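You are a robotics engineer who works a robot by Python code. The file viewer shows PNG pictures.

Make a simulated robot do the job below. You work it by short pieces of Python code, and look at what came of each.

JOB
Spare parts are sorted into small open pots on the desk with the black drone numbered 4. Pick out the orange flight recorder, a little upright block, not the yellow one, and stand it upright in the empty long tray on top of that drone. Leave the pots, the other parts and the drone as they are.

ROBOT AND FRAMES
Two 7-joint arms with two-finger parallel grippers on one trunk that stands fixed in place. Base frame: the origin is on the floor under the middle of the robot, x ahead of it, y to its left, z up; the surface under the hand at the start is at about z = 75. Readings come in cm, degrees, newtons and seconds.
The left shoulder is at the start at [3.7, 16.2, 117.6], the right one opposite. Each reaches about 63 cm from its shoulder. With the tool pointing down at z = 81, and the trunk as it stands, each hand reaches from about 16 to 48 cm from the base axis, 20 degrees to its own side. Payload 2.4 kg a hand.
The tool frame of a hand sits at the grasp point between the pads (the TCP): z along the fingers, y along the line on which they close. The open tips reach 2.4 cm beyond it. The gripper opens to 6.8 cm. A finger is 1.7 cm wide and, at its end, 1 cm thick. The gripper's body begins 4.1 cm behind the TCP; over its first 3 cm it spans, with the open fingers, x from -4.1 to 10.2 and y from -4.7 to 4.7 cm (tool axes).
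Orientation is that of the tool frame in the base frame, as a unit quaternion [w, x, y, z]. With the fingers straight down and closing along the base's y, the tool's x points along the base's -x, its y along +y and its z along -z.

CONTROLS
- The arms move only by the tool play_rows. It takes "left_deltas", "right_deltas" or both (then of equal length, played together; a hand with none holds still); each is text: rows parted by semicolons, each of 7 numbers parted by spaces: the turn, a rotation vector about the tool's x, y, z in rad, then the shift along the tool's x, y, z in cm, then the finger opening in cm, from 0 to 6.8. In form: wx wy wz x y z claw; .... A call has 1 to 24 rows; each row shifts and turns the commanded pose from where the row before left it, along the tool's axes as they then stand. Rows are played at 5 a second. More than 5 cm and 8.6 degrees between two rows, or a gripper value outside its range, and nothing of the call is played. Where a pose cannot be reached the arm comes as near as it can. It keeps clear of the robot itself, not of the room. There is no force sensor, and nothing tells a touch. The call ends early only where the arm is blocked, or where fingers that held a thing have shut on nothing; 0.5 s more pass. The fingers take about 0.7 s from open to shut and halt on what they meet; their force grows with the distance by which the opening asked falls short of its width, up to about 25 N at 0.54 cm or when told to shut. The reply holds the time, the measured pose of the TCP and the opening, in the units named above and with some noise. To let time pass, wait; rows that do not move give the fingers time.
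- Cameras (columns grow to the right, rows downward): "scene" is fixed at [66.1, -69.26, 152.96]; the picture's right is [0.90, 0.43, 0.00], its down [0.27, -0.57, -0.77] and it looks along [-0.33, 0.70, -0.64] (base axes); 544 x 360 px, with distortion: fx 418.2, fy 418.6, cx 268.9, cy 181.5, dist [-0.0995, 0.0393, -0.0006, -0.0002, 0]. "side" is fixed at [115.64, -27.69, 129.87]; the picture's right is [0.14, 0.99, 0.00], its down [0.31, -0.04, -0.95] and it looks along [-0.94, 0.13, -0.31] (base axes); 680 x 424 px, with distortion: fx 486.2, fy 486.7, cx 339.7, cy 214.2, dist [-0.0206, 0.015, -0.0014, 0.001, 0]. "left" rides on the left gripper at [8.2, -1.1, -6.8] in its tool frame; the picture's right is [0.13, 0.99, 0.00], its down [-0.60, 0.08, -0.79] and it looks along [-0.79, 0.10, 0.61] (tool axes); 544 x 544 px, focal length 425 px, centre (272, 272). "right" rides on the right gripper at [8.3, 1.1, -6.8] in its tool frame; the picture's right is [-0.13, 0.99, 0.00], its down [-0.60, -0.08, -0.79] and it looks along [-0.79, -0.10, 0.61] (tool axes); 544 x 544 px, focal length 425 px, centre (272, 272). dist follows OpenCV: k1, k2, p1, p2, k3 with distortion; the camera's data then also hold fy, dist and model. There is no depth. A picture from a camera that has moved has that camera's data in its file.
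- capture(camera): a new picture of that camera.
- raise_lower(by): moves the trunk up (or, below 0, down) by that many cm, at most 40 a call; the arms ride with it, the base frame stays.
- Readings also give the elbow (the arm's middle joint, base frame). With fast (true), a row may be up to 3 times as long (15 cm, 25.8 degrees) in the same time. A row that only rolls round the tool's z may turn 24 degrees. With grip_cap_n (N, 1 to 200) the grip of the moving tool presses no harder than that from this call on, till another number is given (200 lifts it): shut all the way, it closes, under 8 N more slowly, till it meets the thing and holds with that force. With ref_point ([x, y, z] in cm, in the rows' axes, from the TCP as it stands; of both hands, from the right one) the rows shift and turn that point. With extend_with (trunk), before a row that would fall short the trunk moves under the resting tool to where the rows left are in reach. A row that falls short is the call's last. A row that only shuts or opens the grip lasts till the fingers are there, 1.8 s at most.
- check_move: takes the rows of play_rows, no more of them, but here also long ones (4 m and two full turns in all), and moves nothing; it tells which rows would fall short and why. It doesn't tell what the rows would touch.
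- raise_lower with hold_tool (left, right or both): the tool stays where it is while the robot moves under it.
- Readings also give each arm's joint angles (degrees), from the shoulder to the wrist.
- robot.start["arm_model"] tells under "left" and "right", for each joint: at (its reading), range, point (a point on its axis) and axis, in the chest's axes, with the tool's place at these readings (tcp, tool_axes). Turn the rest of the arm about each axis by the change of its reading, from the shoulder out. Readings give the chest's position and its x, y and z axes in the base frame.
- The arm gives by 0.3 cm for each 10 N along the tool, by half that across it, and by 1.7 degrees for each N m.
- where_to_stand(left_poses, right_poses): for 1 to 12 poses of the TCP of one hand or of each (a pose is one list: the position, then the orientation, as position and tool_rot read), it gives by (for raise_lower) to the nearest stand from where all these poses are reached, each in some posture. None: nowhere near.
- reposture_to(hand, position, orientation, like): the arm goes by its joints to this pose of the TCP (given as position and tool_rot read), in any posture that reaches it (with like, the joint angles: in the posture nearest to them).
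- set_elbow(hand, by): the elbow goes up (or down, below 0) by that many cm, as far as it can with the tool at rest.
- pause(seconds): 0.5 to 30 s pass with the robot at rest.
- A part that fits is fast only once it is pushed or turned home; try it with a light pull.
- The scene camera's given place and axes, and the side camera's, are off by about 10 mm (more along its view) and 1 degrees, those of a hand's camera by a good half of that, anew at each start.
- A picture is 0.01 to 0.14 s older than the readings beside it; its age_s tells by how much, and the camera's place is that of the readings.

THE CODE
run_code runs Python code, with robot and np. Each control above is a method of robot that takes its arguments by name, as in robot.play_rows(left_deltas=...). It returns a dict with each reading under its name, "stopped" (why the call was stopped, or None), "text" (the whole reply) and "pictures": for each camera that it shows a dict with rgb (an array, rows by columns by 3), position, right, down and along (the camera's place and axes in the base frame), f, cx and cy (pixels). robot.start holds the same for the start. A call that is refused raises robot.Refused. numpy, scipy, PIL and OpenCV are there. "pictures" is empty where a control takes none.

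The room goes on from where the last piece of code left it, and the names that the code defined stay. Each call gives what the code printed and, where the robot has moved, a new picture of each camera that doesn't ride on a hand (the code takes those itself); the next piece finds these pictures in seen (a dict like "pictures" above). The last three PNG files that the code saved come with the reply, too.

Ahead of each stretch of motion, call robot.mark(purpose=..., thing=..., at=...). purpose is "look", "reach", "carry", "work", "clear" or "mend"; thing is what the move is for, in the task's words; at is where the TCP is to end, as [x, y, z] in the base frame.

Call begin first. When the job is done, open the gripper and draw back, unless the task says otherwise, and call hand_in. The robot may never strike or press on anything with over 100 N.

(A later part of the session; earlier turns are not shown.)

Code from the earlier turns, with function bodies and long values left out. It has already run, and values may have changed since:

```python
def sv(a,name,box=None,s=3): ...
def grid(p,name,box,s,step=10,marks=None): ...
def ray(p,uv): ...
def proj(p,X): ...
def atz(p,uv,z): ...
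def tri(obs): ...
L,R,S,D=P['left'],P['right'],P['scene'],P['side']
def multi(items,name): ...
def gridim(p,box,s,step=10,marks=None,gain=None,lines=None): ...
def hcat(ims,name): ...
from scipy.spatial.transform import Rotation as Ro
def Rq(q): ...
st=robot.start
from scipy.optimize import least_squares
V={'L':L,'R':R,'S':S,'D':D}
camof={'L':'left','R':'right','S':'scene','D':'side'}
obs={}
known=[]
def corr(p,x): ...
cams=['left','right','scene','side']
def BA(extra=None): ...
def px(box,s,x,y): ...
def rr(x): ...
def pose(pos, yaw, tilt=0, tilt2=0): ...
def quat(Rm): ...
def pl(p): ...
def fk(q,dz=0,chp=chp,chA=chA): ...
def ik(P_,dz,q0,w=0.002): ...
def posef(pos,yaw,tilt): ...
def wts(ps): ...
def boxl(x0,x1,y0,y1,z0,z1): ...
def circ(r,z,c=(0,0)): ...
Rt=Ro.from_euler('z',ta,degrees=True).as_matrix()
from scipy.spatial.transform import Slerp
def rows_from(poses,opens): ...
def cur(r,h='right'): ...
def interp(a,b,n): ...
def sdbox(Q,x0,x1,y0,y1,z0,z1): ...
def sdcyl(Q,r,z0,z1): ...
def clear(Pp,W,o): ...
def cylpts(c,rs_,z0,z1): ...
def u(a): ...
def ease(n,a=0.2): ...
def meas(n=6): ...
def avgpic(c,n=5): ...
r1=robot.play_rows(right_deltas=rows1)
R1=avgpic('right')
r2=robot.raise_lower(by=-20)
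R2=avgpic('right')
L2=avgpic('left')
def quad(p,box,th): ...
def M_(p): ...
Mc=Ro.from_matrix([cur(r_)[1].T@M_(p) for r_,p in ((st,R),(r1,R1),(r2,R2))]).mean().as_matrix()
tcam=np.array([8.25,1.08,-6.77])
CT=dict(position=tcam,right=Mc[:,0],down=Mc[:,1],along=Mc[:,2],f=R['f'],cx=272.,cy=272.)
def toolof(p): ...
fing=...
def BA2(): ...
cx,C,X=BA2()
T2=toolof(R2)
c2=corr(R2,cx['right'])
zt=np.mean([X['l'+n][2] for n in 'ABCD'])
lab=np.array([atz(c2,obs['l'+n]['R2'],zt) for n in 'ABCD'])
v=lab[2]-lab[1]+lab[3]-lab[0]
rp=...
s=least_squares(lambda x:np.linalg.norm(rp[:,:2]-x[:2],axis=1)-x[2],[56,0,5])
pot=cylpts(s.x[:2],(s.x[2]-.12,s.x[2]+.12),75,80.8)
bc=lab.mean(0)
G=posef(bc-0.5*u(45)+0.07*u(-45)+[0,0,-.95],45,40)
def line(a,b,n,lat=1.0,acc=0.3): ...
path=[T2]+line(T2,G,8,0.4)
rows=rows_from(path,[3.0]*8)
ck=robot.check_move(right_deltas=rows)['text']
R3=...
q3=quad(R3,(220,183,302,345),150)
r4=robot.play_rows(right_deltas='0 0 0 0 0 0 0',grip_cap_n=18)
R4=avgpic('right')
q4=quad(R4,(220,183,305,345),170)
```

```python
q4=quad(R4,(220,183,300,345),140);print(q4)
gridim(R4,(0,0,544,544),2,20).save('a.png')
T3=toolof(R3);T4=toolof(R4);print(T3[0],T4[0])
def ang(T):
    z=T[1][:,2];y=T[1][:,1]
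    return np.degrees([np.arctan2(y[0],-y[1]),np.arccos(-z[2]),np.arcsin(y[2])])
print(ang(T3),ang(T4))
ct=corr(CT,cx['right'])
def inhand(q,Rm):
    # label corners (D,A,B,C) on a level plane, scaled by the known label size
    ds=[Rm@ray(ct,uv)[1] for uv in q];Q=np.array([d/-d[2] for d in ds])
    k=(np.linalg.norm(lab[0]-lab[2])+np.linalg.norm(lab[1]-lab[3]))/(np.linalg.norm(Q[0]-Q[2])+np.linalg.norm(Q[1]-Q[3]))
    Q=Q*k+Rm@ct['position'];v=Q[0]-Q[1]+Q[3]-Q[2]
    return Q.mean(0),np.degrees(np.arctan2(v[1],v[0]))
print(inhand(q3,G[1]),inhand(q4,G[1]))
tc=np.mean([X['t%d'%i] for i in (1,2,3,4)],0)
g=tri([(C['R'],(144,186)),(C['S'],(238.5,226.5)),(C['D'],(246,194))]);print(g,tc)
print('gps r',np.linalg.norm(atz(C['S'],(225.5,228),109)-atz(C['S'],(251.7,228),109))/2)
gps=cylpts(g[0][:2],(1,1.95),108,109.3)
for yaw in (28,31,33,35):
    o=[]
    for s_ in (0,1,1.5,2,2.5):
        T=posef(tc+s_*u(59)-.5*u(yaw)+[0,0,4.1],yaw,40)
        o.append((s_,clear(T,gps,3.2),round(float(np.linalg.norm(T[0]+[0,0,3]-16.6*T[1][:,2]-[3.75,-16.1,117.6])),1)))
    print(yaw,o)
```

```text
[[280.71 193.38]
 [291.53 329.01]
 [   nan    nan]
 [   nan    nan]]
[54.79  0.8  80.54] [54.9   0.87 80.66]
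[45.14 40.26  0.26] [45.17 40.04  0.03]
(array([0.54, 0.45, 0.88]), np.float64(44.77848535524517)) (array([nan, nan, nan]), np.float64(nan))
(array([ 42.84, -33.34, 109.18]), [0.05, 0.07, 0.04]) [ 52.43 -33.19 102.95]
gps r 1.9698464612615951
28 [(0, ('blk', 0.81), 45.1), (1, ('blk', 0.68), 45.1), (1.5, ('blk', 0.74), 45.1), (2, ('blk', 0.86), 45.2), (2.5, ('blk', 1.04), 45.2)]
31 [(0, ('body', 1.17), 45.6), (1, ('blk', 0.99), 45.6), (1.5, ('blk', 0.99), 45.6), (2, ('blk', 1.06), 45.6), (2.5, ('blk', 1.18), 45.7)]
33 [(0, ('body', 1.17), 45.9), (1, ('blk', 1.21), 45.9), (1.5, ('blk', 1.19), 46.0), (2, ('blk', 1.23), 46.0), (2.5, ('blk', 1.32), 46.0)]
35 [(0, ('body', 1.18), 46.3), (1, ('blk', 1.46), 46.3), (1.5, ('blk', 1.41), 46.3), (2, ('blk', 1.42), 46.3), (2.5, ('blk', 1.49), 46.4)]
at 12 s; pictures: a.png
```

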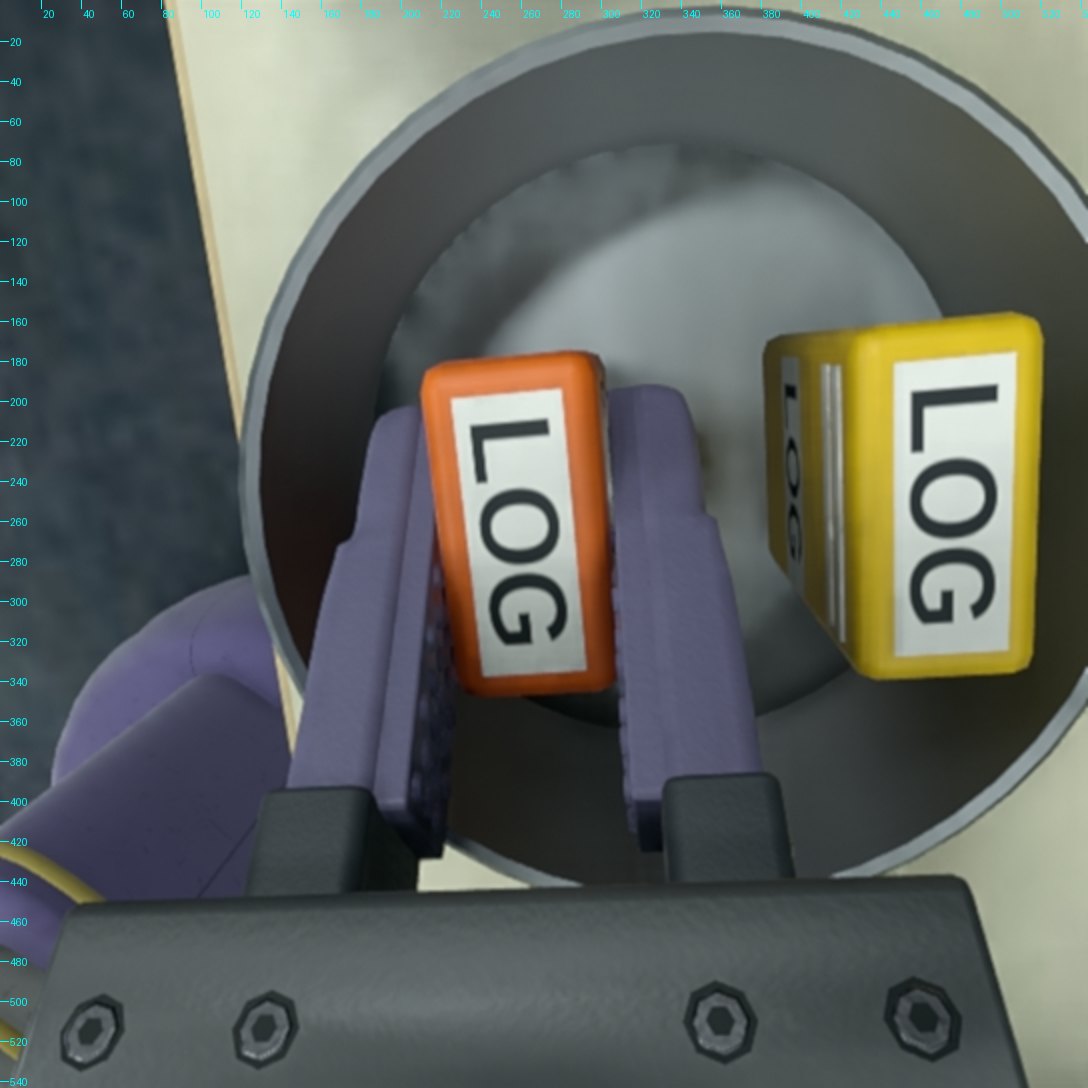

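```python
robot.mark(purpose='carry',thing='orange flight recorder',at=[52.1,-33.1,107.1])
U=(G[0]+[0,0,10],G[1])
rows=rows_from([G]+line(G,U,7),[0]*7)
r5=robot.play_rows(right_deltas=rows);print(r5['stopped'],r5['right_position'],r5['right_opening'])
if r5['stopped'] is None and r5['right_opening']>1.6:
    L5=avgpic('left',3)
    r6=robot.raise_lower(by=20);print(r6['text'])
    R6=avgpic('right');S6=avgpic('scene');L6=avgpic('left')
    gridim(R6,(0,0,544,544),2,20).save('a.png')
    hcat([gridim(S6,(330,100,420,200),8),gridim(L5,(100,120,260,320),4,20)],'b.png')
    gridim(L6,(0,0,544,544),2,20).save('c.png')
```

```text
None [54.75, 0.8, 90.65] 1.99
time_s: 16.4
left_position: [36.77, 6.54, 119.8]
left_tool_rot: [-0.002, -0.001, 1.0, 0.001]
left_opening: 6.81
left_joint angles: [115.4, 22.2, -75.3, 79.1, -73.1, 115.3, -116.5]
left_elbow: [24.62, 22.67, 126.43]
right_position: [54.86, 0.91, 110.56]
right_tool_rot: [-0.132, 0.866, 0.361, 0.318]
right_opening: 1.99
right_joint angles: [100.0, 10.1, -84.8, 46.9, -83.9, 58.4, -9.6]
right_elbow: [27.47, -17.83, 120.4]
trunk travel left (down, up): [-39.0, 46.0]
chest position: [2.46, 0.03, 117.57]
chest axes: [[0.9972, 0.0, -0.0744], [0.0, 1.0, -0.0003], [0.0744, 0.0003, 0.9972]]
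at 16 s; pictures: scene, side, a.png, b.png, c.png
```

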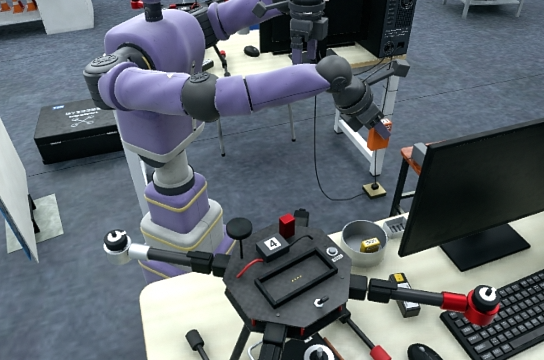

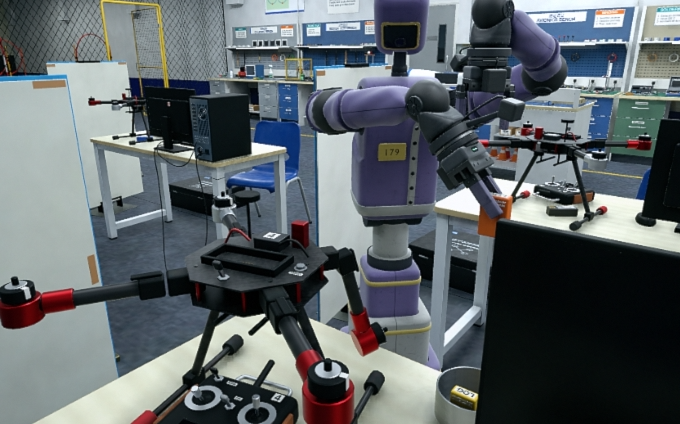

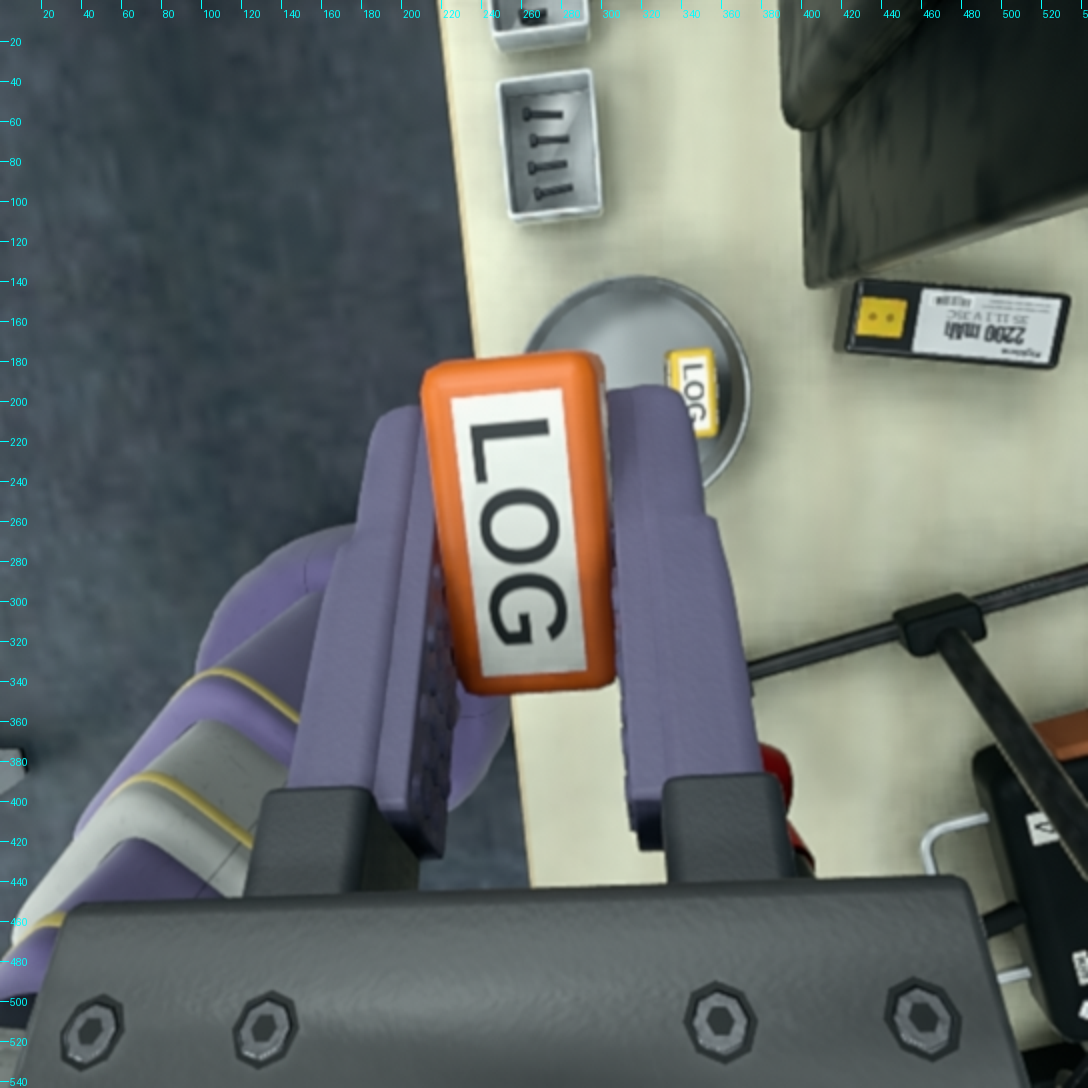

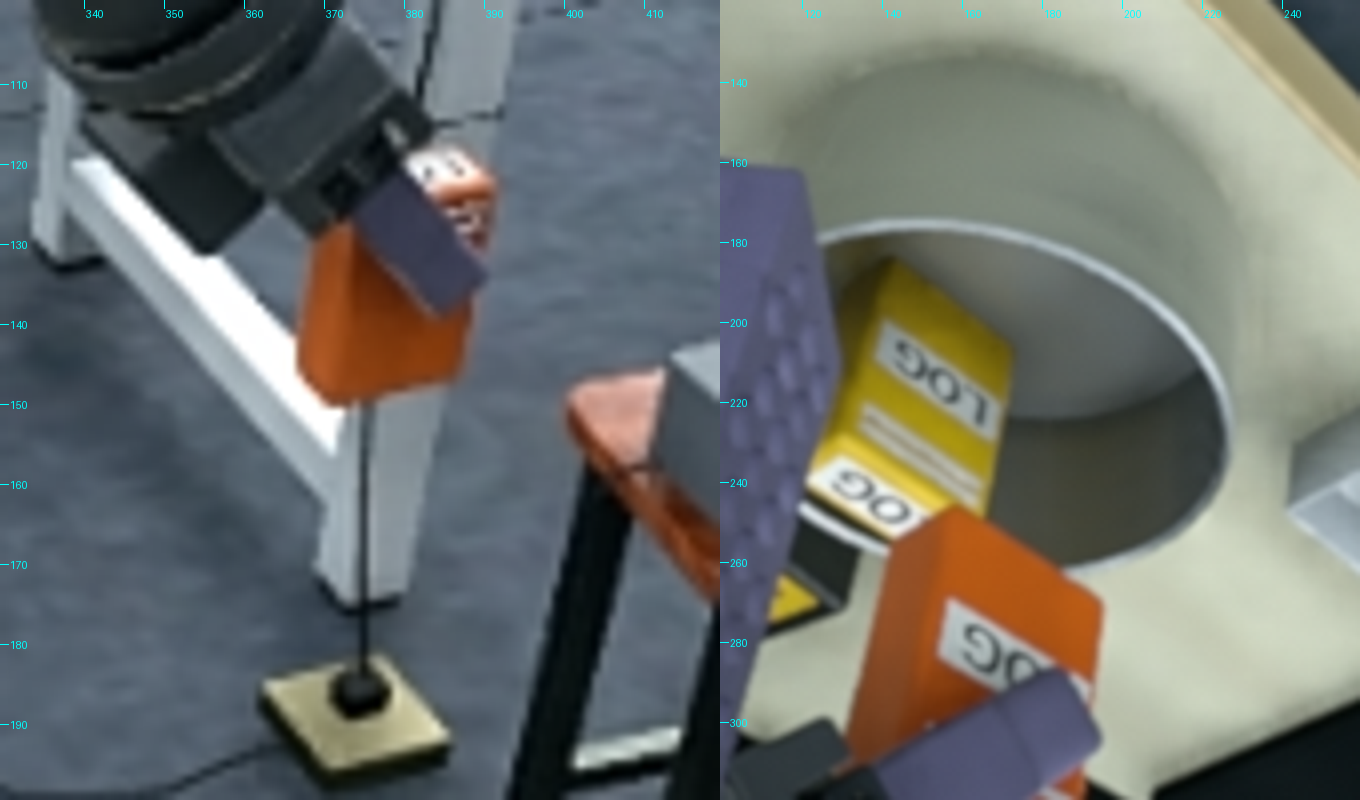

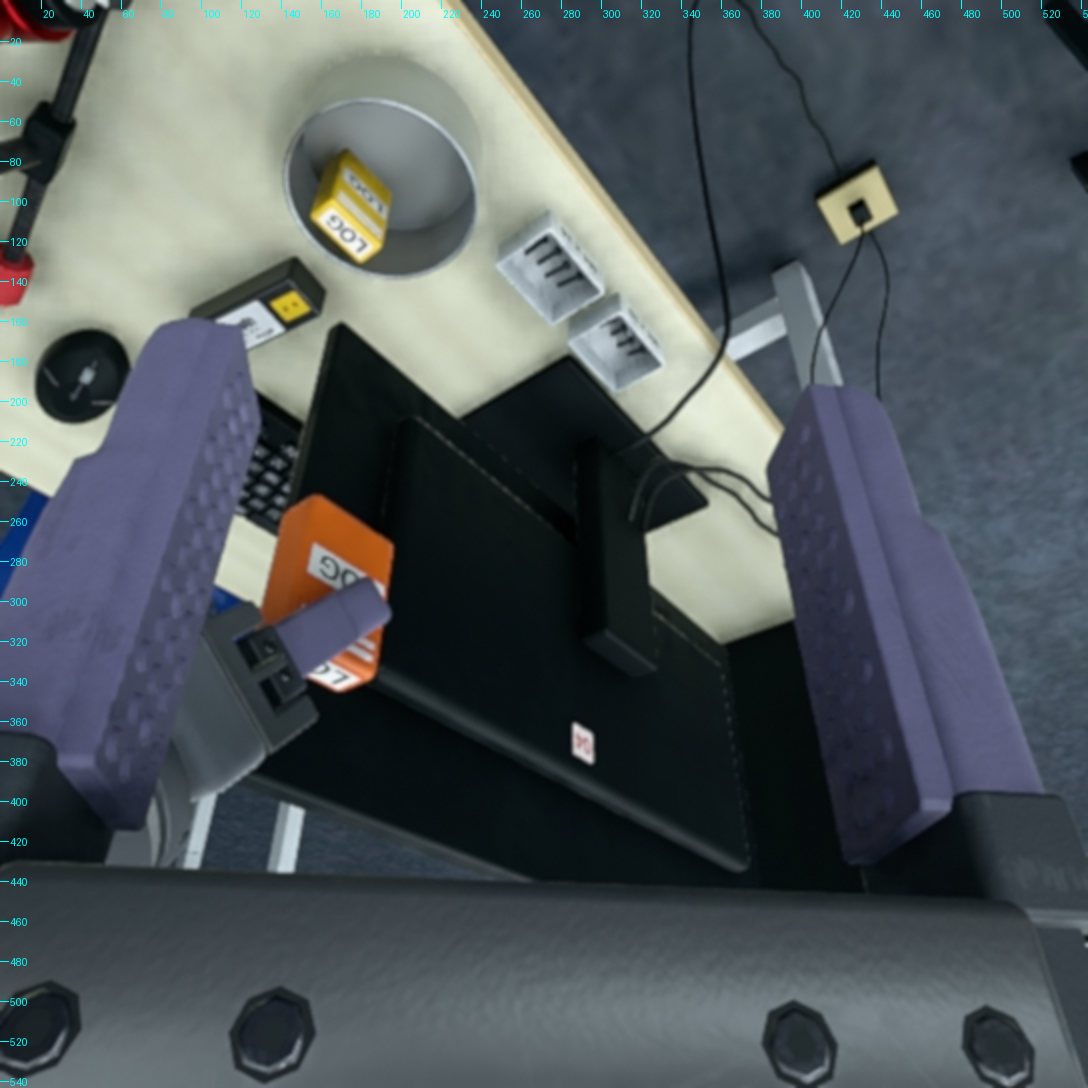

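```python
q4=np.array([(280.7,193.4),(292.2,334.3),(241.2,337.3),(224.7,198.6)])
off,a_=inhand(q4,G[1]);print(off,a_)
Bt=(G[1].T@off,G[1].T@Ro.from_euler('z',a_,degrees=True).as_matrix())
def blockl(T,h=6.0): return [(l@Bt[1].T+Bt[0])@T[1].T+T[0] for l in boxl(-2,2,-1,1,-h,0)]
T6=toolof(R6);print(T6[0],ang(T6))
A6=posef((T6[0]+cur(r6)[0])/2,45,40)
W=posef([53.0,-25.0,111.6],35.5,40)
path=[A6]+line(A6,W,11,acc=0.3)
rows=rows_from(path,[0]*11)
Tf=posef([0,0,0],33,40);Tf=(tc+[0,0,5.0]-Tf[1]@Bt[0],Tf[1]);print(Tf[0])
ck=robot.check_move(right_deltas=rows_from(path+[(Tf[0]+[0,0,2.5],Tf[1]),Tf],[0]*13))['text'];print(ck)
if 'every row' in ck:
    robot.mark(purpose='carry',thing='orange flight recorder',at=[float(v) for v in Tf[0]])
    r7=robot.play_rows(right_deltas=rows);print(r7['text'])
    R7=avgpic('right');S7=avgpic('scene');D7=avgpic('side');T7=toolof(R7);print(T7[0],ang(T7))
    trl=[l@Rt.T+tc for l in boxl(-5.3,5.3,-2.2,2.2,-1,0)]
    gridim(R7,(0,0,544,544),2,20,gain=.6,lines=[proj(corr(R7,cx['right']),l) for l in trl]).save('a.png')
    hcat([gridim(S7,(245,170,365,315),6,10,gain=.7,lines=[proj(C['S'],l) for l in trl+blockl(T7)]),gridim(D7,(190,160,330,290),6,10,gain=.7,lines=[proj(C['D'],l) for l in trl+blockl(T7)])],'b.png')
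```

```text
[0.48 0.47 0.9 ] 44.78661029362218
[ 54.96   0.77 110.57] [45.17 40.6   0.23]
[ 51.86 -33.55 107.06]
every row is in reach
time_s: 18.9
left_position: [36.71, 6.44, 119.91]
left_tool_rot: [-0.001, -0.001, 1.0, 0.001]
left_opening: 6.81
left_joint angles: [115.5, 22.2, -75.2, 79.1, -73.1, 115.4, -116.5]
left_elbow: [25.17, 22.85, 126.79]
right_position: [52.96, -25.17, 111.62]
right_tool_rot: [-0.106, 0.894, 0.288, 0.326]
right_opening: 1.99
right_joint angles: [98.8, 46.1, -78.6, 54.6, -77.3, 68.2, -28.8]
right_elbow: [22.03, -31.66, 119.66]
right joints allow a turn about the tool's z of: [200.0, -140.0]
trunk travel left (down, up): [-39.0, 46.0]
chest position: [2.35, -0.21, 117.53]
chest axes: [[0.9973, 0.0001, -0.0738], [0.0, 1.0, 0.0013], [0.0738, -0.0013, 0.9973]]
[ 53.02 -25.2  111.48] [35.5  40.12 -0.07]
at 19 s; pictures: scene, side, a.png, b.png
```

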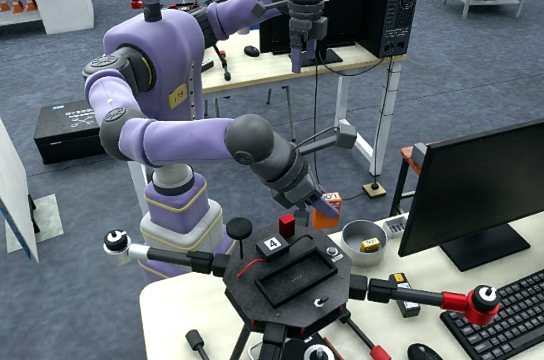

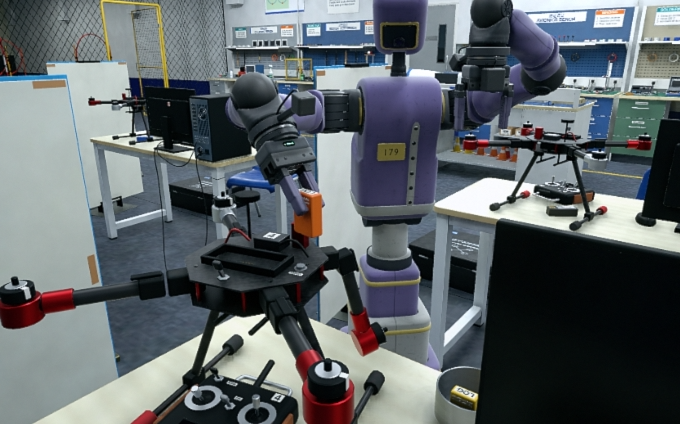

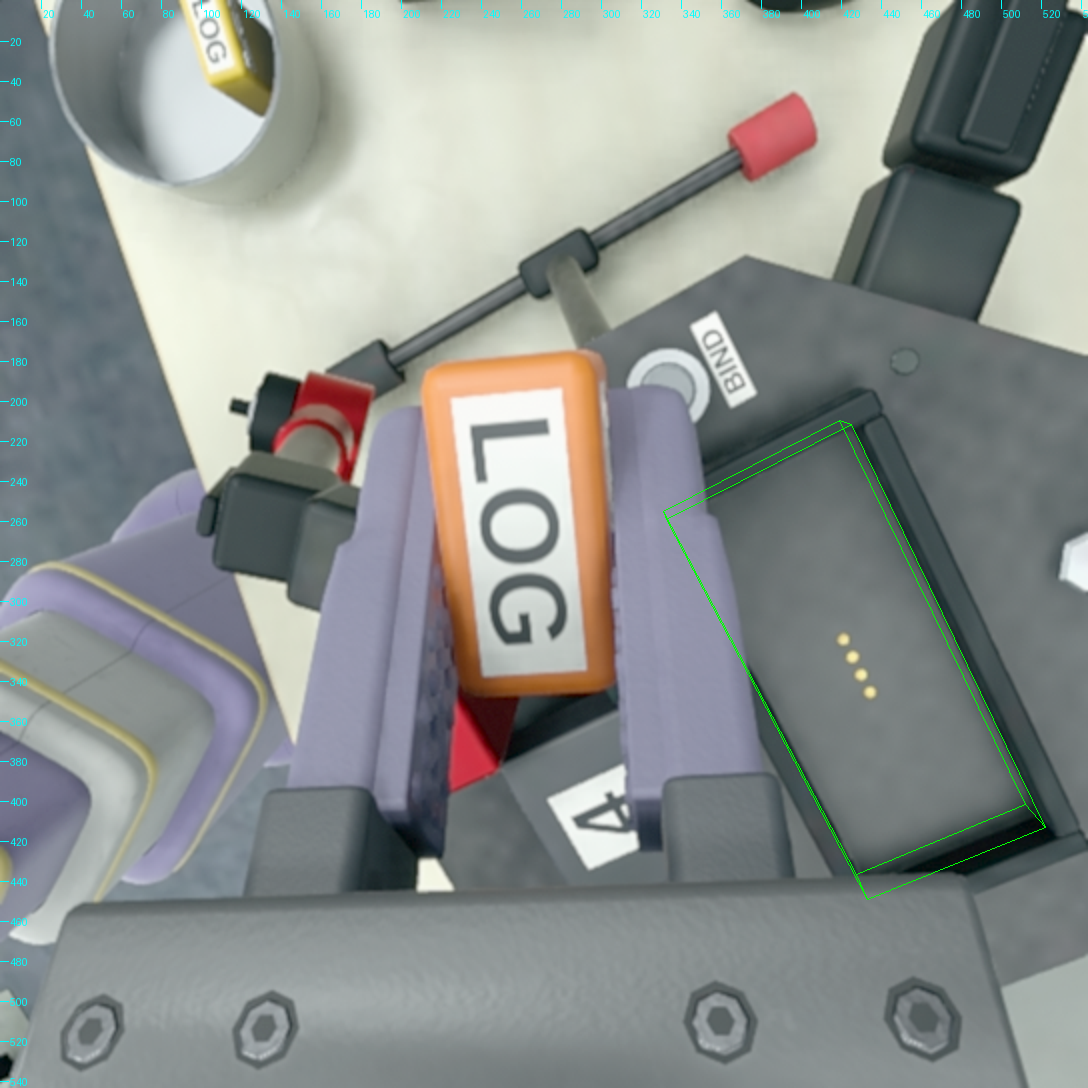

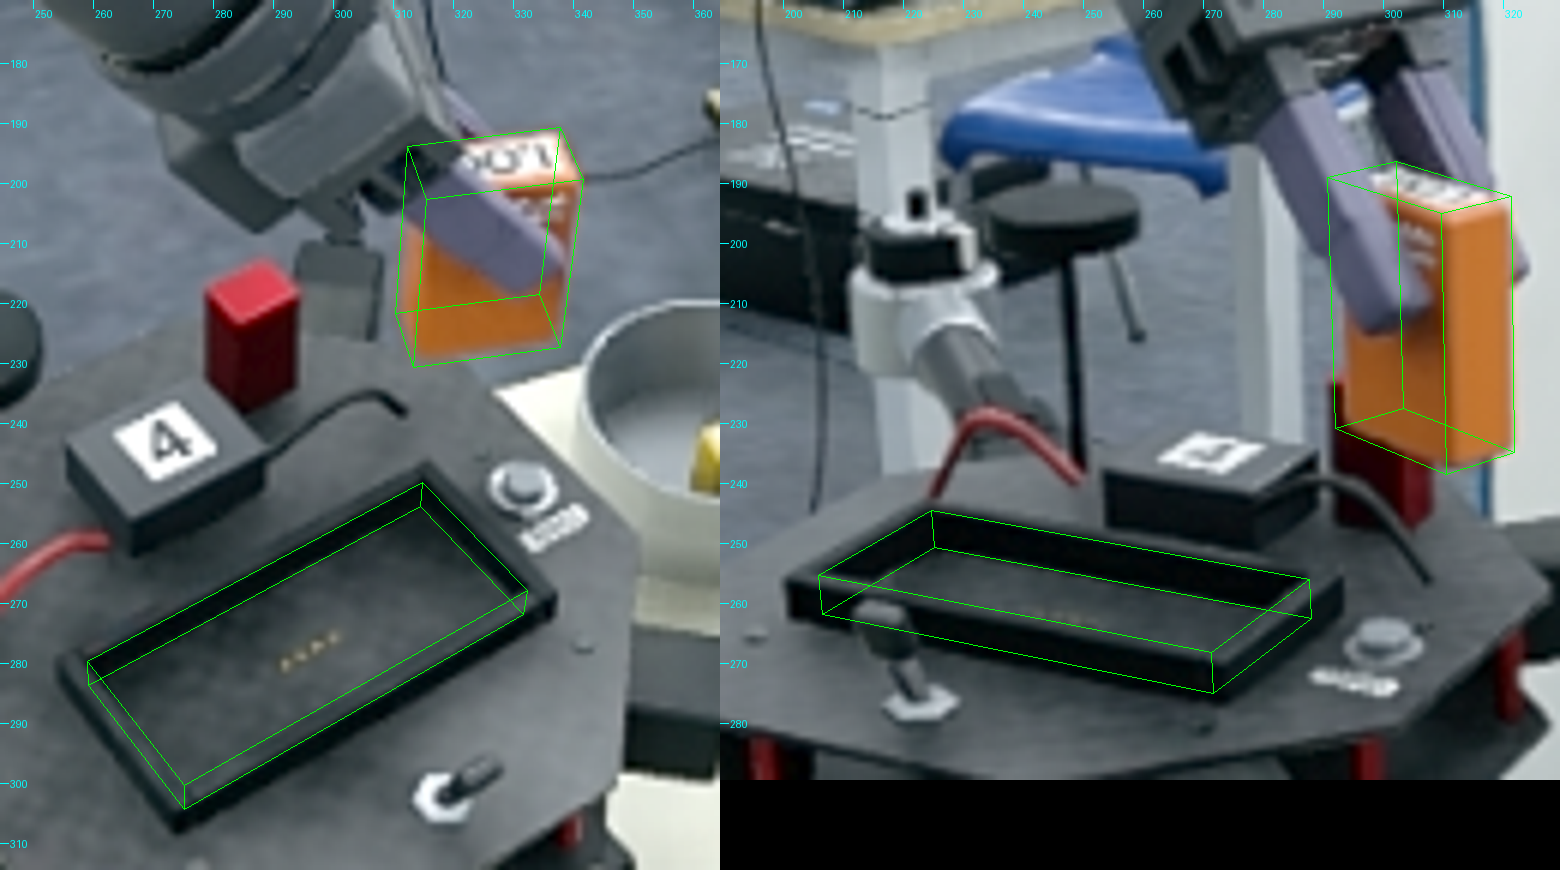

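```python
c7=corr(R7,cx['right'])
V['R7']=R7;camof['R7']='right'
obs['pins']['R7']=(427.9,332.2);obs['41']['R7']=(294,434);obs['42']['R7']=(273,396.7);obs['btn']['R7']=(333,192.5)
obs['scr']=dict(R7=(451.7,180),S=(341.7,276.7),D=(269.7,280))
import io,contextlib
with contextlib.redirect_stdout(io.StringIO()) as f_: cxb,Cb,Xb=BA2()
print('\n'.join(l for l in f_.getvalue().split('\n') if l.split(' ')[0] in ('right','R7','pins','41','42','btn','scr','t1','t2','t3','t4','lC','lA')))
print('pins from hand cam',atz(c7,(427.9,332.2),102),atz(c7,(421.3,319),102),atz(c7,(434.6,345.5),102))
T5=posef([54.85,0.85,90.62],45,40)
hcat([gridim(D7,(280,180,330,250),14,10,lines=[proj(Cb['D'],l) for l in blockl(W,5.8)]),gridim(L6,(120,235,210,355),8,10,lines=[proj(corr(L6,cx['left']),l) for l in blockl(T6,5.8)])],'a.png')
hcat([gridim(R7,(405,305,450,360),14,10,gain=.6),gridim(R7,(340,185,544,450),4,20,gain=.45)],'b.png')
```

```text
right [-0.24  0.1  -0.2 ] [ 0.13 -0.72  0.15]
R7 [ 0.01 -0.06 -0.01] [-0.07  0.01  0.05]
41 [ 45.3  -30.17 103.81] {'R': 0.2, 'S': 0.4, 'D': 0.2, 'R7': 0.2}
42 [ 46.38 -28.4  103.73] {'R': 0.2, 'S': 0.4, 'D': 0.5, 'R7': 0.2}
btn [ 55.68 -25.95 102.56] {'R': 0.5, 'S': 0.3, 'D': 0.9, 'R7': 0.4}
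pins [ 52.42 -33.28 102.02] {'R': 0.5, 'S': 0.5, 'D': 0.9, 'R7': 0.3}
t1 [ 47.05 -36.85 102.89] {'S': 0.1, 'D': 0.1}
t2 [ 53.13 -26.8  102.98] {'S': 0.2, 'D': 0.2, 'R': 0.0}
t3 [ 57.86 -29.61 103.01] {'S': 0.3, 'D': 0.6, 'R': 0.4}
t4 [ 51.84 -39.69 102.97] {'S': 0.2, 'D': 0.1}
lC [56.02  2.85 81.46] {'R2': 0.1, 'R1': 0.2, 'L2': 0.1, 'L': 0.1}
lA [54.62 -0.31 81.58] {'R2': 0.1, 'R1': 0.2, 'L2': 0.7, 'L': 0.1, 'R': 1.0}
scr [ 58.74 -30.12 102.06] {'R7': 0.1, 'S': 0.4, 'D': 0.2}
pins from hand cam [ 52.44 -33.4  102.  ] [ 52.83 -32.76 102.  ] [ 52.05 -34.05 102.  ]
at 19 s; pictures: a.png, b.png
```

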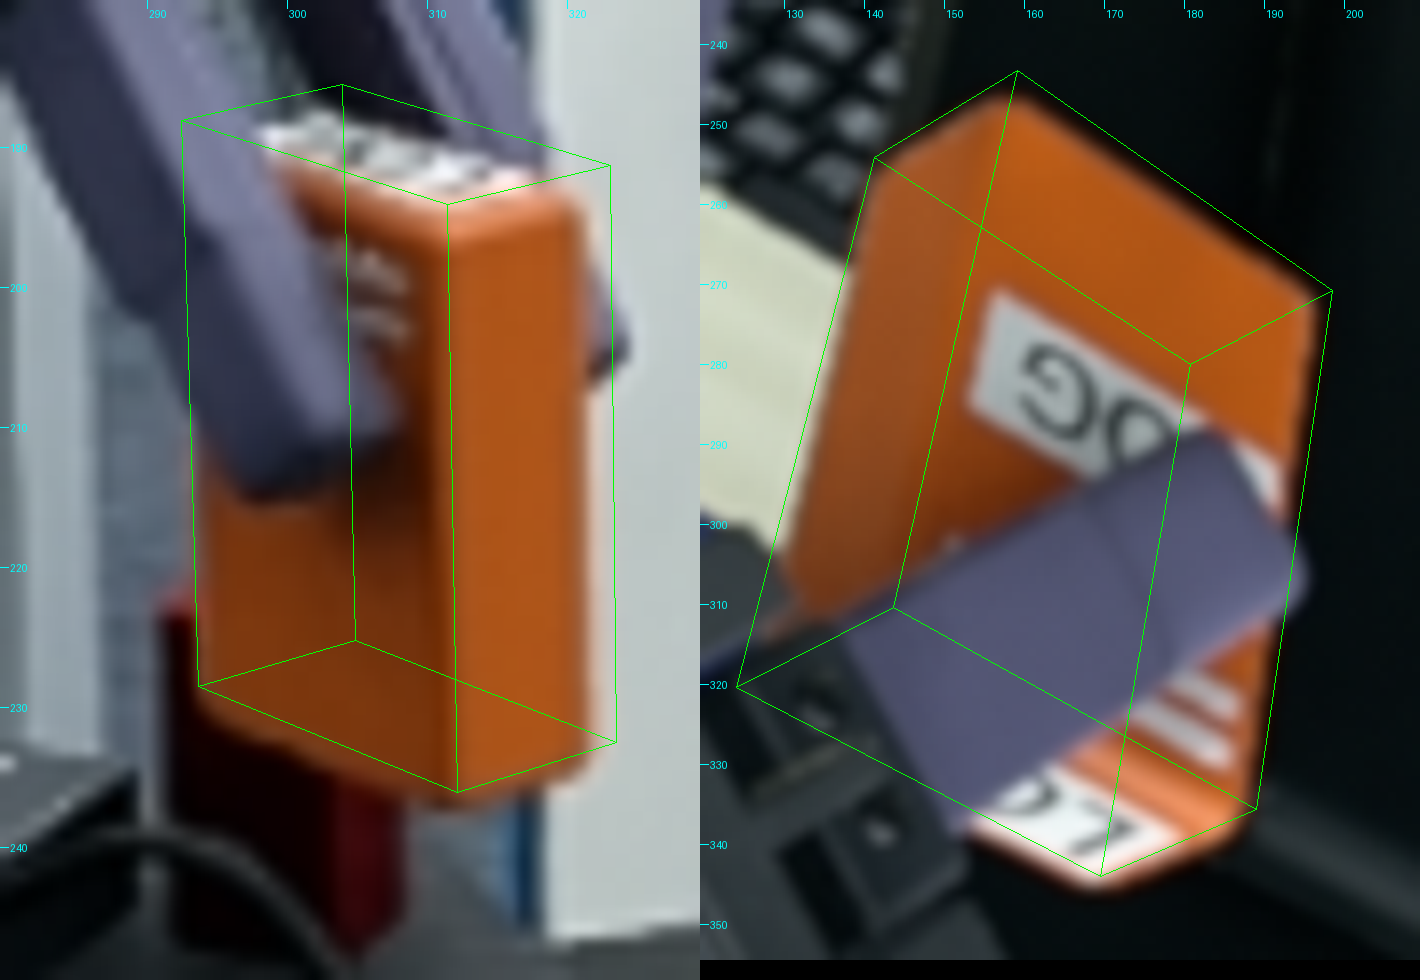

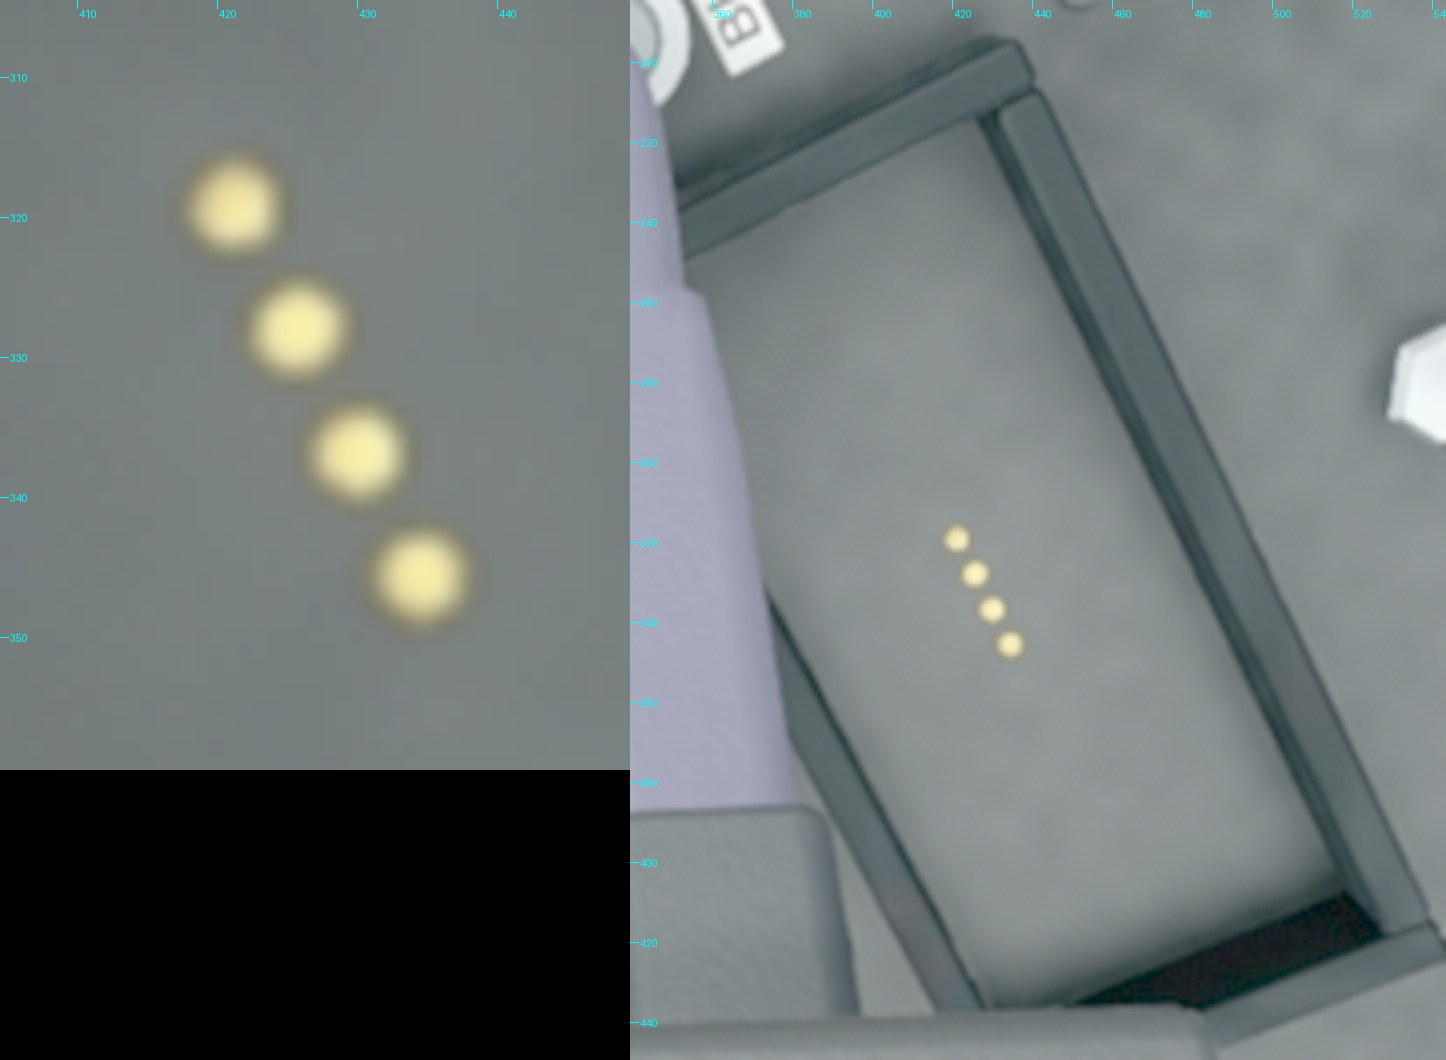

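```python
A7=posef([53.0,-25.19,111.5],35.5,40)
Tf=posef([0,0,0],33,40);Tf=(np.array([52.43,-33.35,101.98+5.95])-Tf[1]@Bt[0],Tf[1]);print(Tf[0])
Hv=(Tf[0]+[0,0,1.8],Tf[1])
sl=Slerp([0,1],Ro.from_matrix([A7[1],Hv[1]]));path=[A7]
for s in ease(9,0.35):
    a=min(1,1-(1-min(s,1))**1.5);path.append((A7[0]+(Hv[0]-A7[0])*np.array([a,a,s**2.2]),sl(a).as_matrix()))
red=cylpts(X['red'][:2],(1.5,),102,105.9)
print([(clear(p_,gps,2)[1],clear(p_,red,2)[1]) for p_ in path+[Tf]])
ck=robot.check_move(right_deltas=rows_from(path+[Tf],[0]*10))['text'];print(ck)
if 'every row' in ck:
    robot.mark(purpose='carry',thing='orange flight recorder',at=[float(v) for v in Tf[0]])
    r8=robot.play_rows(right_deltas=rows_from(path,[0]*9));print(r8['text'])
    R8=avgpic('right');S8=avgpic('scene');D8=avgpic('side');T8=toolof(R8);print(T8[0],ang(T8))
    tcb=np.mean([Xb['t%d'%i] for i in (1,2,3,4)],0)
    trl=[l@Rt.T+tcb for l in boxl(-5.3,5.3,-2.2,2.2,-1,0)]
    gridim(R8,(0,0,544,544),2,20,gain=.6,lines=[proj(corr(R8,cxb['right']),l) for l in trl]).save('a.png')
    hcat([gridim(S8,(215,190,345,315),6,10,gain=.7,lines=[proj(Cb['S'],l) for l in trl+blockl(T8)]),gridim(D8,(180,160,310,290),6,10,gain=.7,lines=[proj(Cb['D'],l) for l in trl+blockl(T8)])],'b.png')
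    print((blockl(T8)[0]-tcb)@Rt)
```

```text
[ 51.86 -33.71 107.03]
[(5.78, 5.35), (5.6, 5.22), (5.06, 4.89), (4.18, 4.62), (3.18, 4.66), (2.49, 5.0), (2.05, 5.46), (1.9, 5.78), (1.86, 5.91), (1.83, 5.92), (1.04, 5.72)]
every row is in reach
time_s: 21.2
left_position: [36.71, 6.44, 119.92]
left_tool_rot: [-0.001, -0.001, 1.0, 0.001]
left_opening: 6.81
left_joint angles: [115.5, 22.2, -75.2, 79.1, -73.1, 115.4, -116.6]
left_elbow: [25.17, 22.85, 126.79]
right_position: [51.72, -33.83, 109.06]
right_tool_rot: [-0.096, 0.901, 0.268, 0.328]
right_opening: 1.99
right_joint angles: [95.5, 48.9, -75.5, 38.2, -73.5, 71.5, -46.9]
right_elbow: [21.15, -32.67, 118.54]
right joints allow a turn about the tool's z of: [220.0, -120.0]
trunk travel left (down, up): [-39.0, 46.0]
chest position: [2.34, -0.25, 117.53]
chest axes: [[0.9973, 0.0001, -0.0737], [0.0, 1.0, 0.0016], [0.0737, -0.0016, 0.9973]]
[ 51.82 -33.94 108.83] [33.05 40.05  0.21]
[[-2.58 -0.15  0.76]
 [ 1.01 -1.91  0.77]
 [ 1.89 -0.11  0.76]
 [-1.7   1.65  0.75]
 [-2.58 -0.15  0.76]]
at 21 s; pictures: scene, side, a.png, b.png
```

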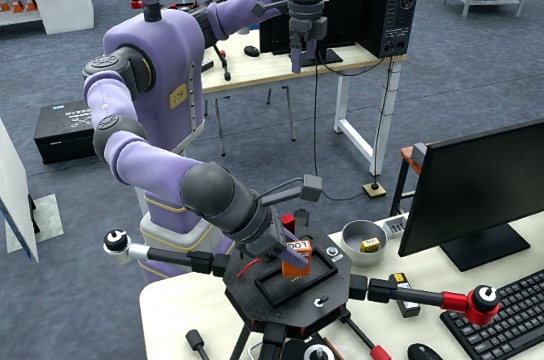

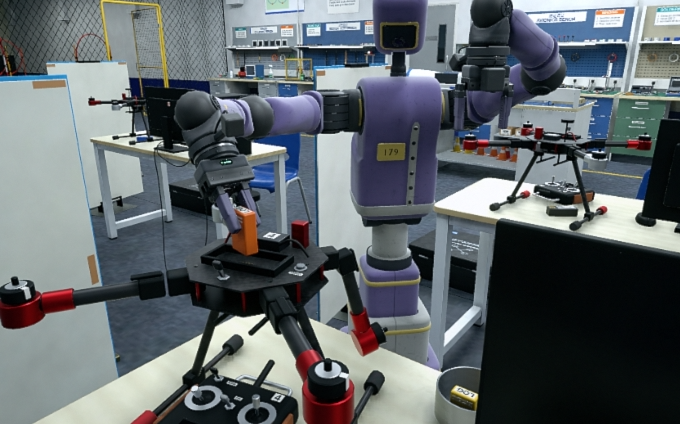

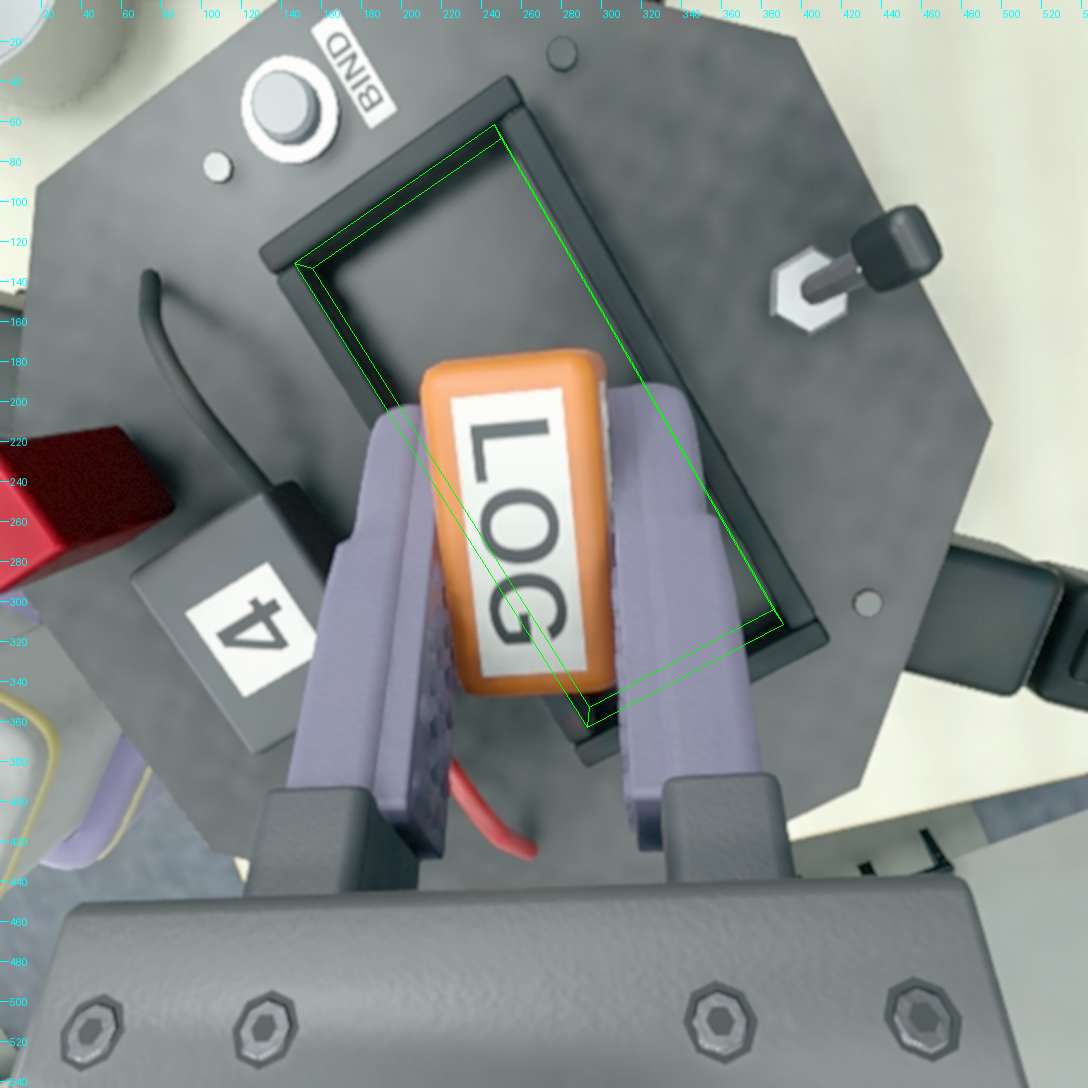

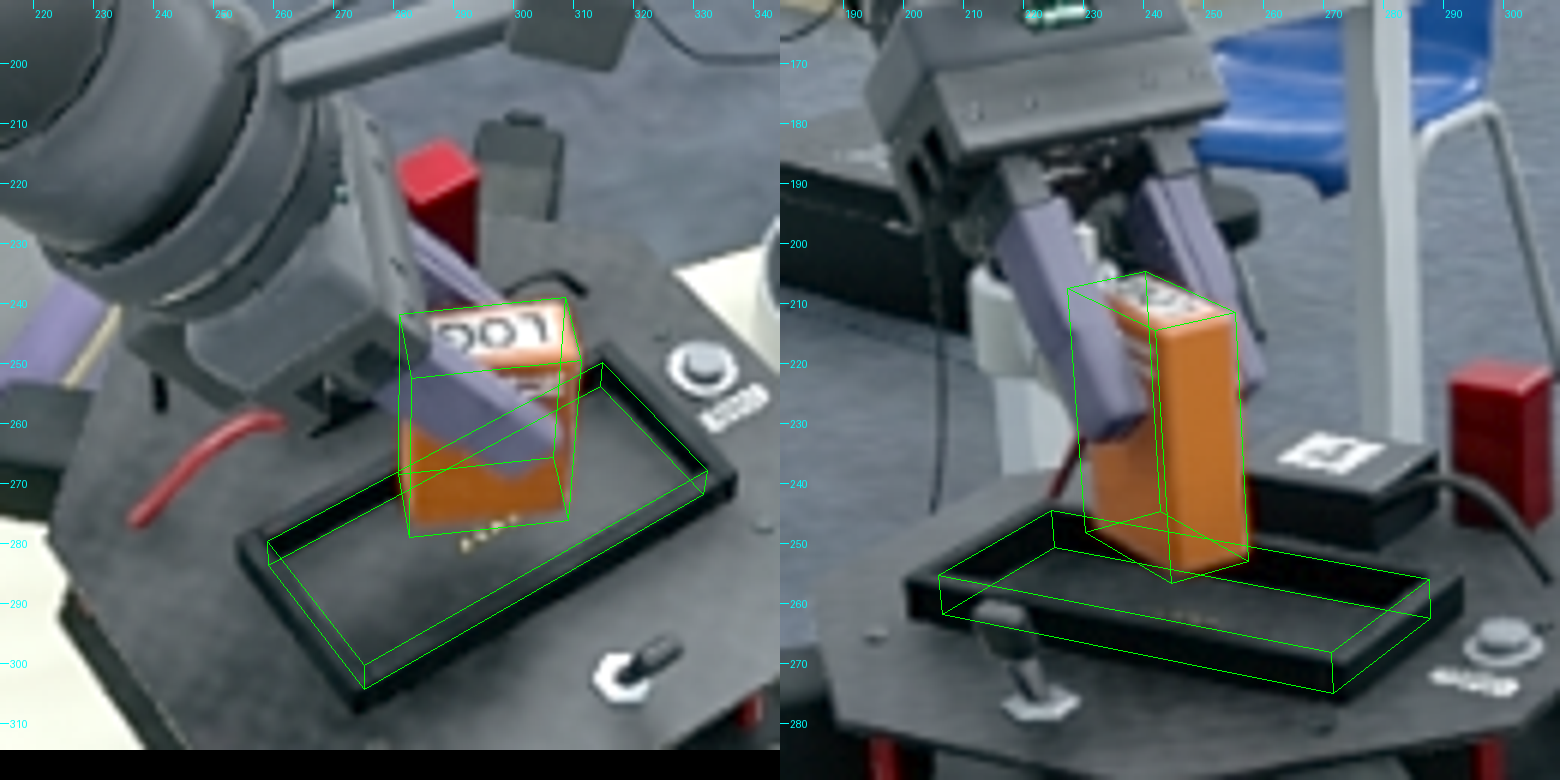

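```python
Pl=(Hv[0]+[0.03,0.2,-1.85],Hv[1])
robot.mark(purpose='carry',thing='orange flight recorder',at=[51.85,-33.7,107.0])
r9=robot.play_rows(right_deltas=rows_from([Hv]+line(Hv,Pl,5,0.4),[0]*5));print(r9['stopped'],r9['right_position'],r9['right_tool_rot'],r9['right_opening'])
R9=avgpic('right');S9=avgpic('scene');D9=avgpic('side');T9=toolof(R9);print(T9[0],ang(T9))
gridim(R9,(0,0,544,544),2,20,gain=.6,marks=q4).save('a.png')
hcat([gridim(S9,(245,225,345,315),8,10,gain=.6),gridim(D9,(195,195,295,285),8,10,gain=.6)],'b.png')
hcat([gridim(S9,(245,225,345,315),8,10,gain=.6,lines=[proj(Cb['S'],l) for l in trl+blockl(T9)]),gridim(D9,(195,195,295,285),8,10,gain=.6,lines=[proj(Cb['D'],l) for l in trl+blockl(T9)])],'c.png')
print((blockl(T9)[0]-tcb)@Rt)
```

```text
None [51.55, -33.36, 107.16] [-0.095, 0.901, 0.267, 0.329] 1.99
[ 51.72 -33.47 107.12] [33.05 40.    0.25]
[[-2.23  0.19 -0.95]
 [ 1.36 -1.58 -0.95]
 [ 2.24  0.22 -0.95]
 [-1.35  1.98 -0.95]
 [-2.23  0.19 -0.95]]
at 23 s; pictures: scene, side, a.png, b.png, c.png
```

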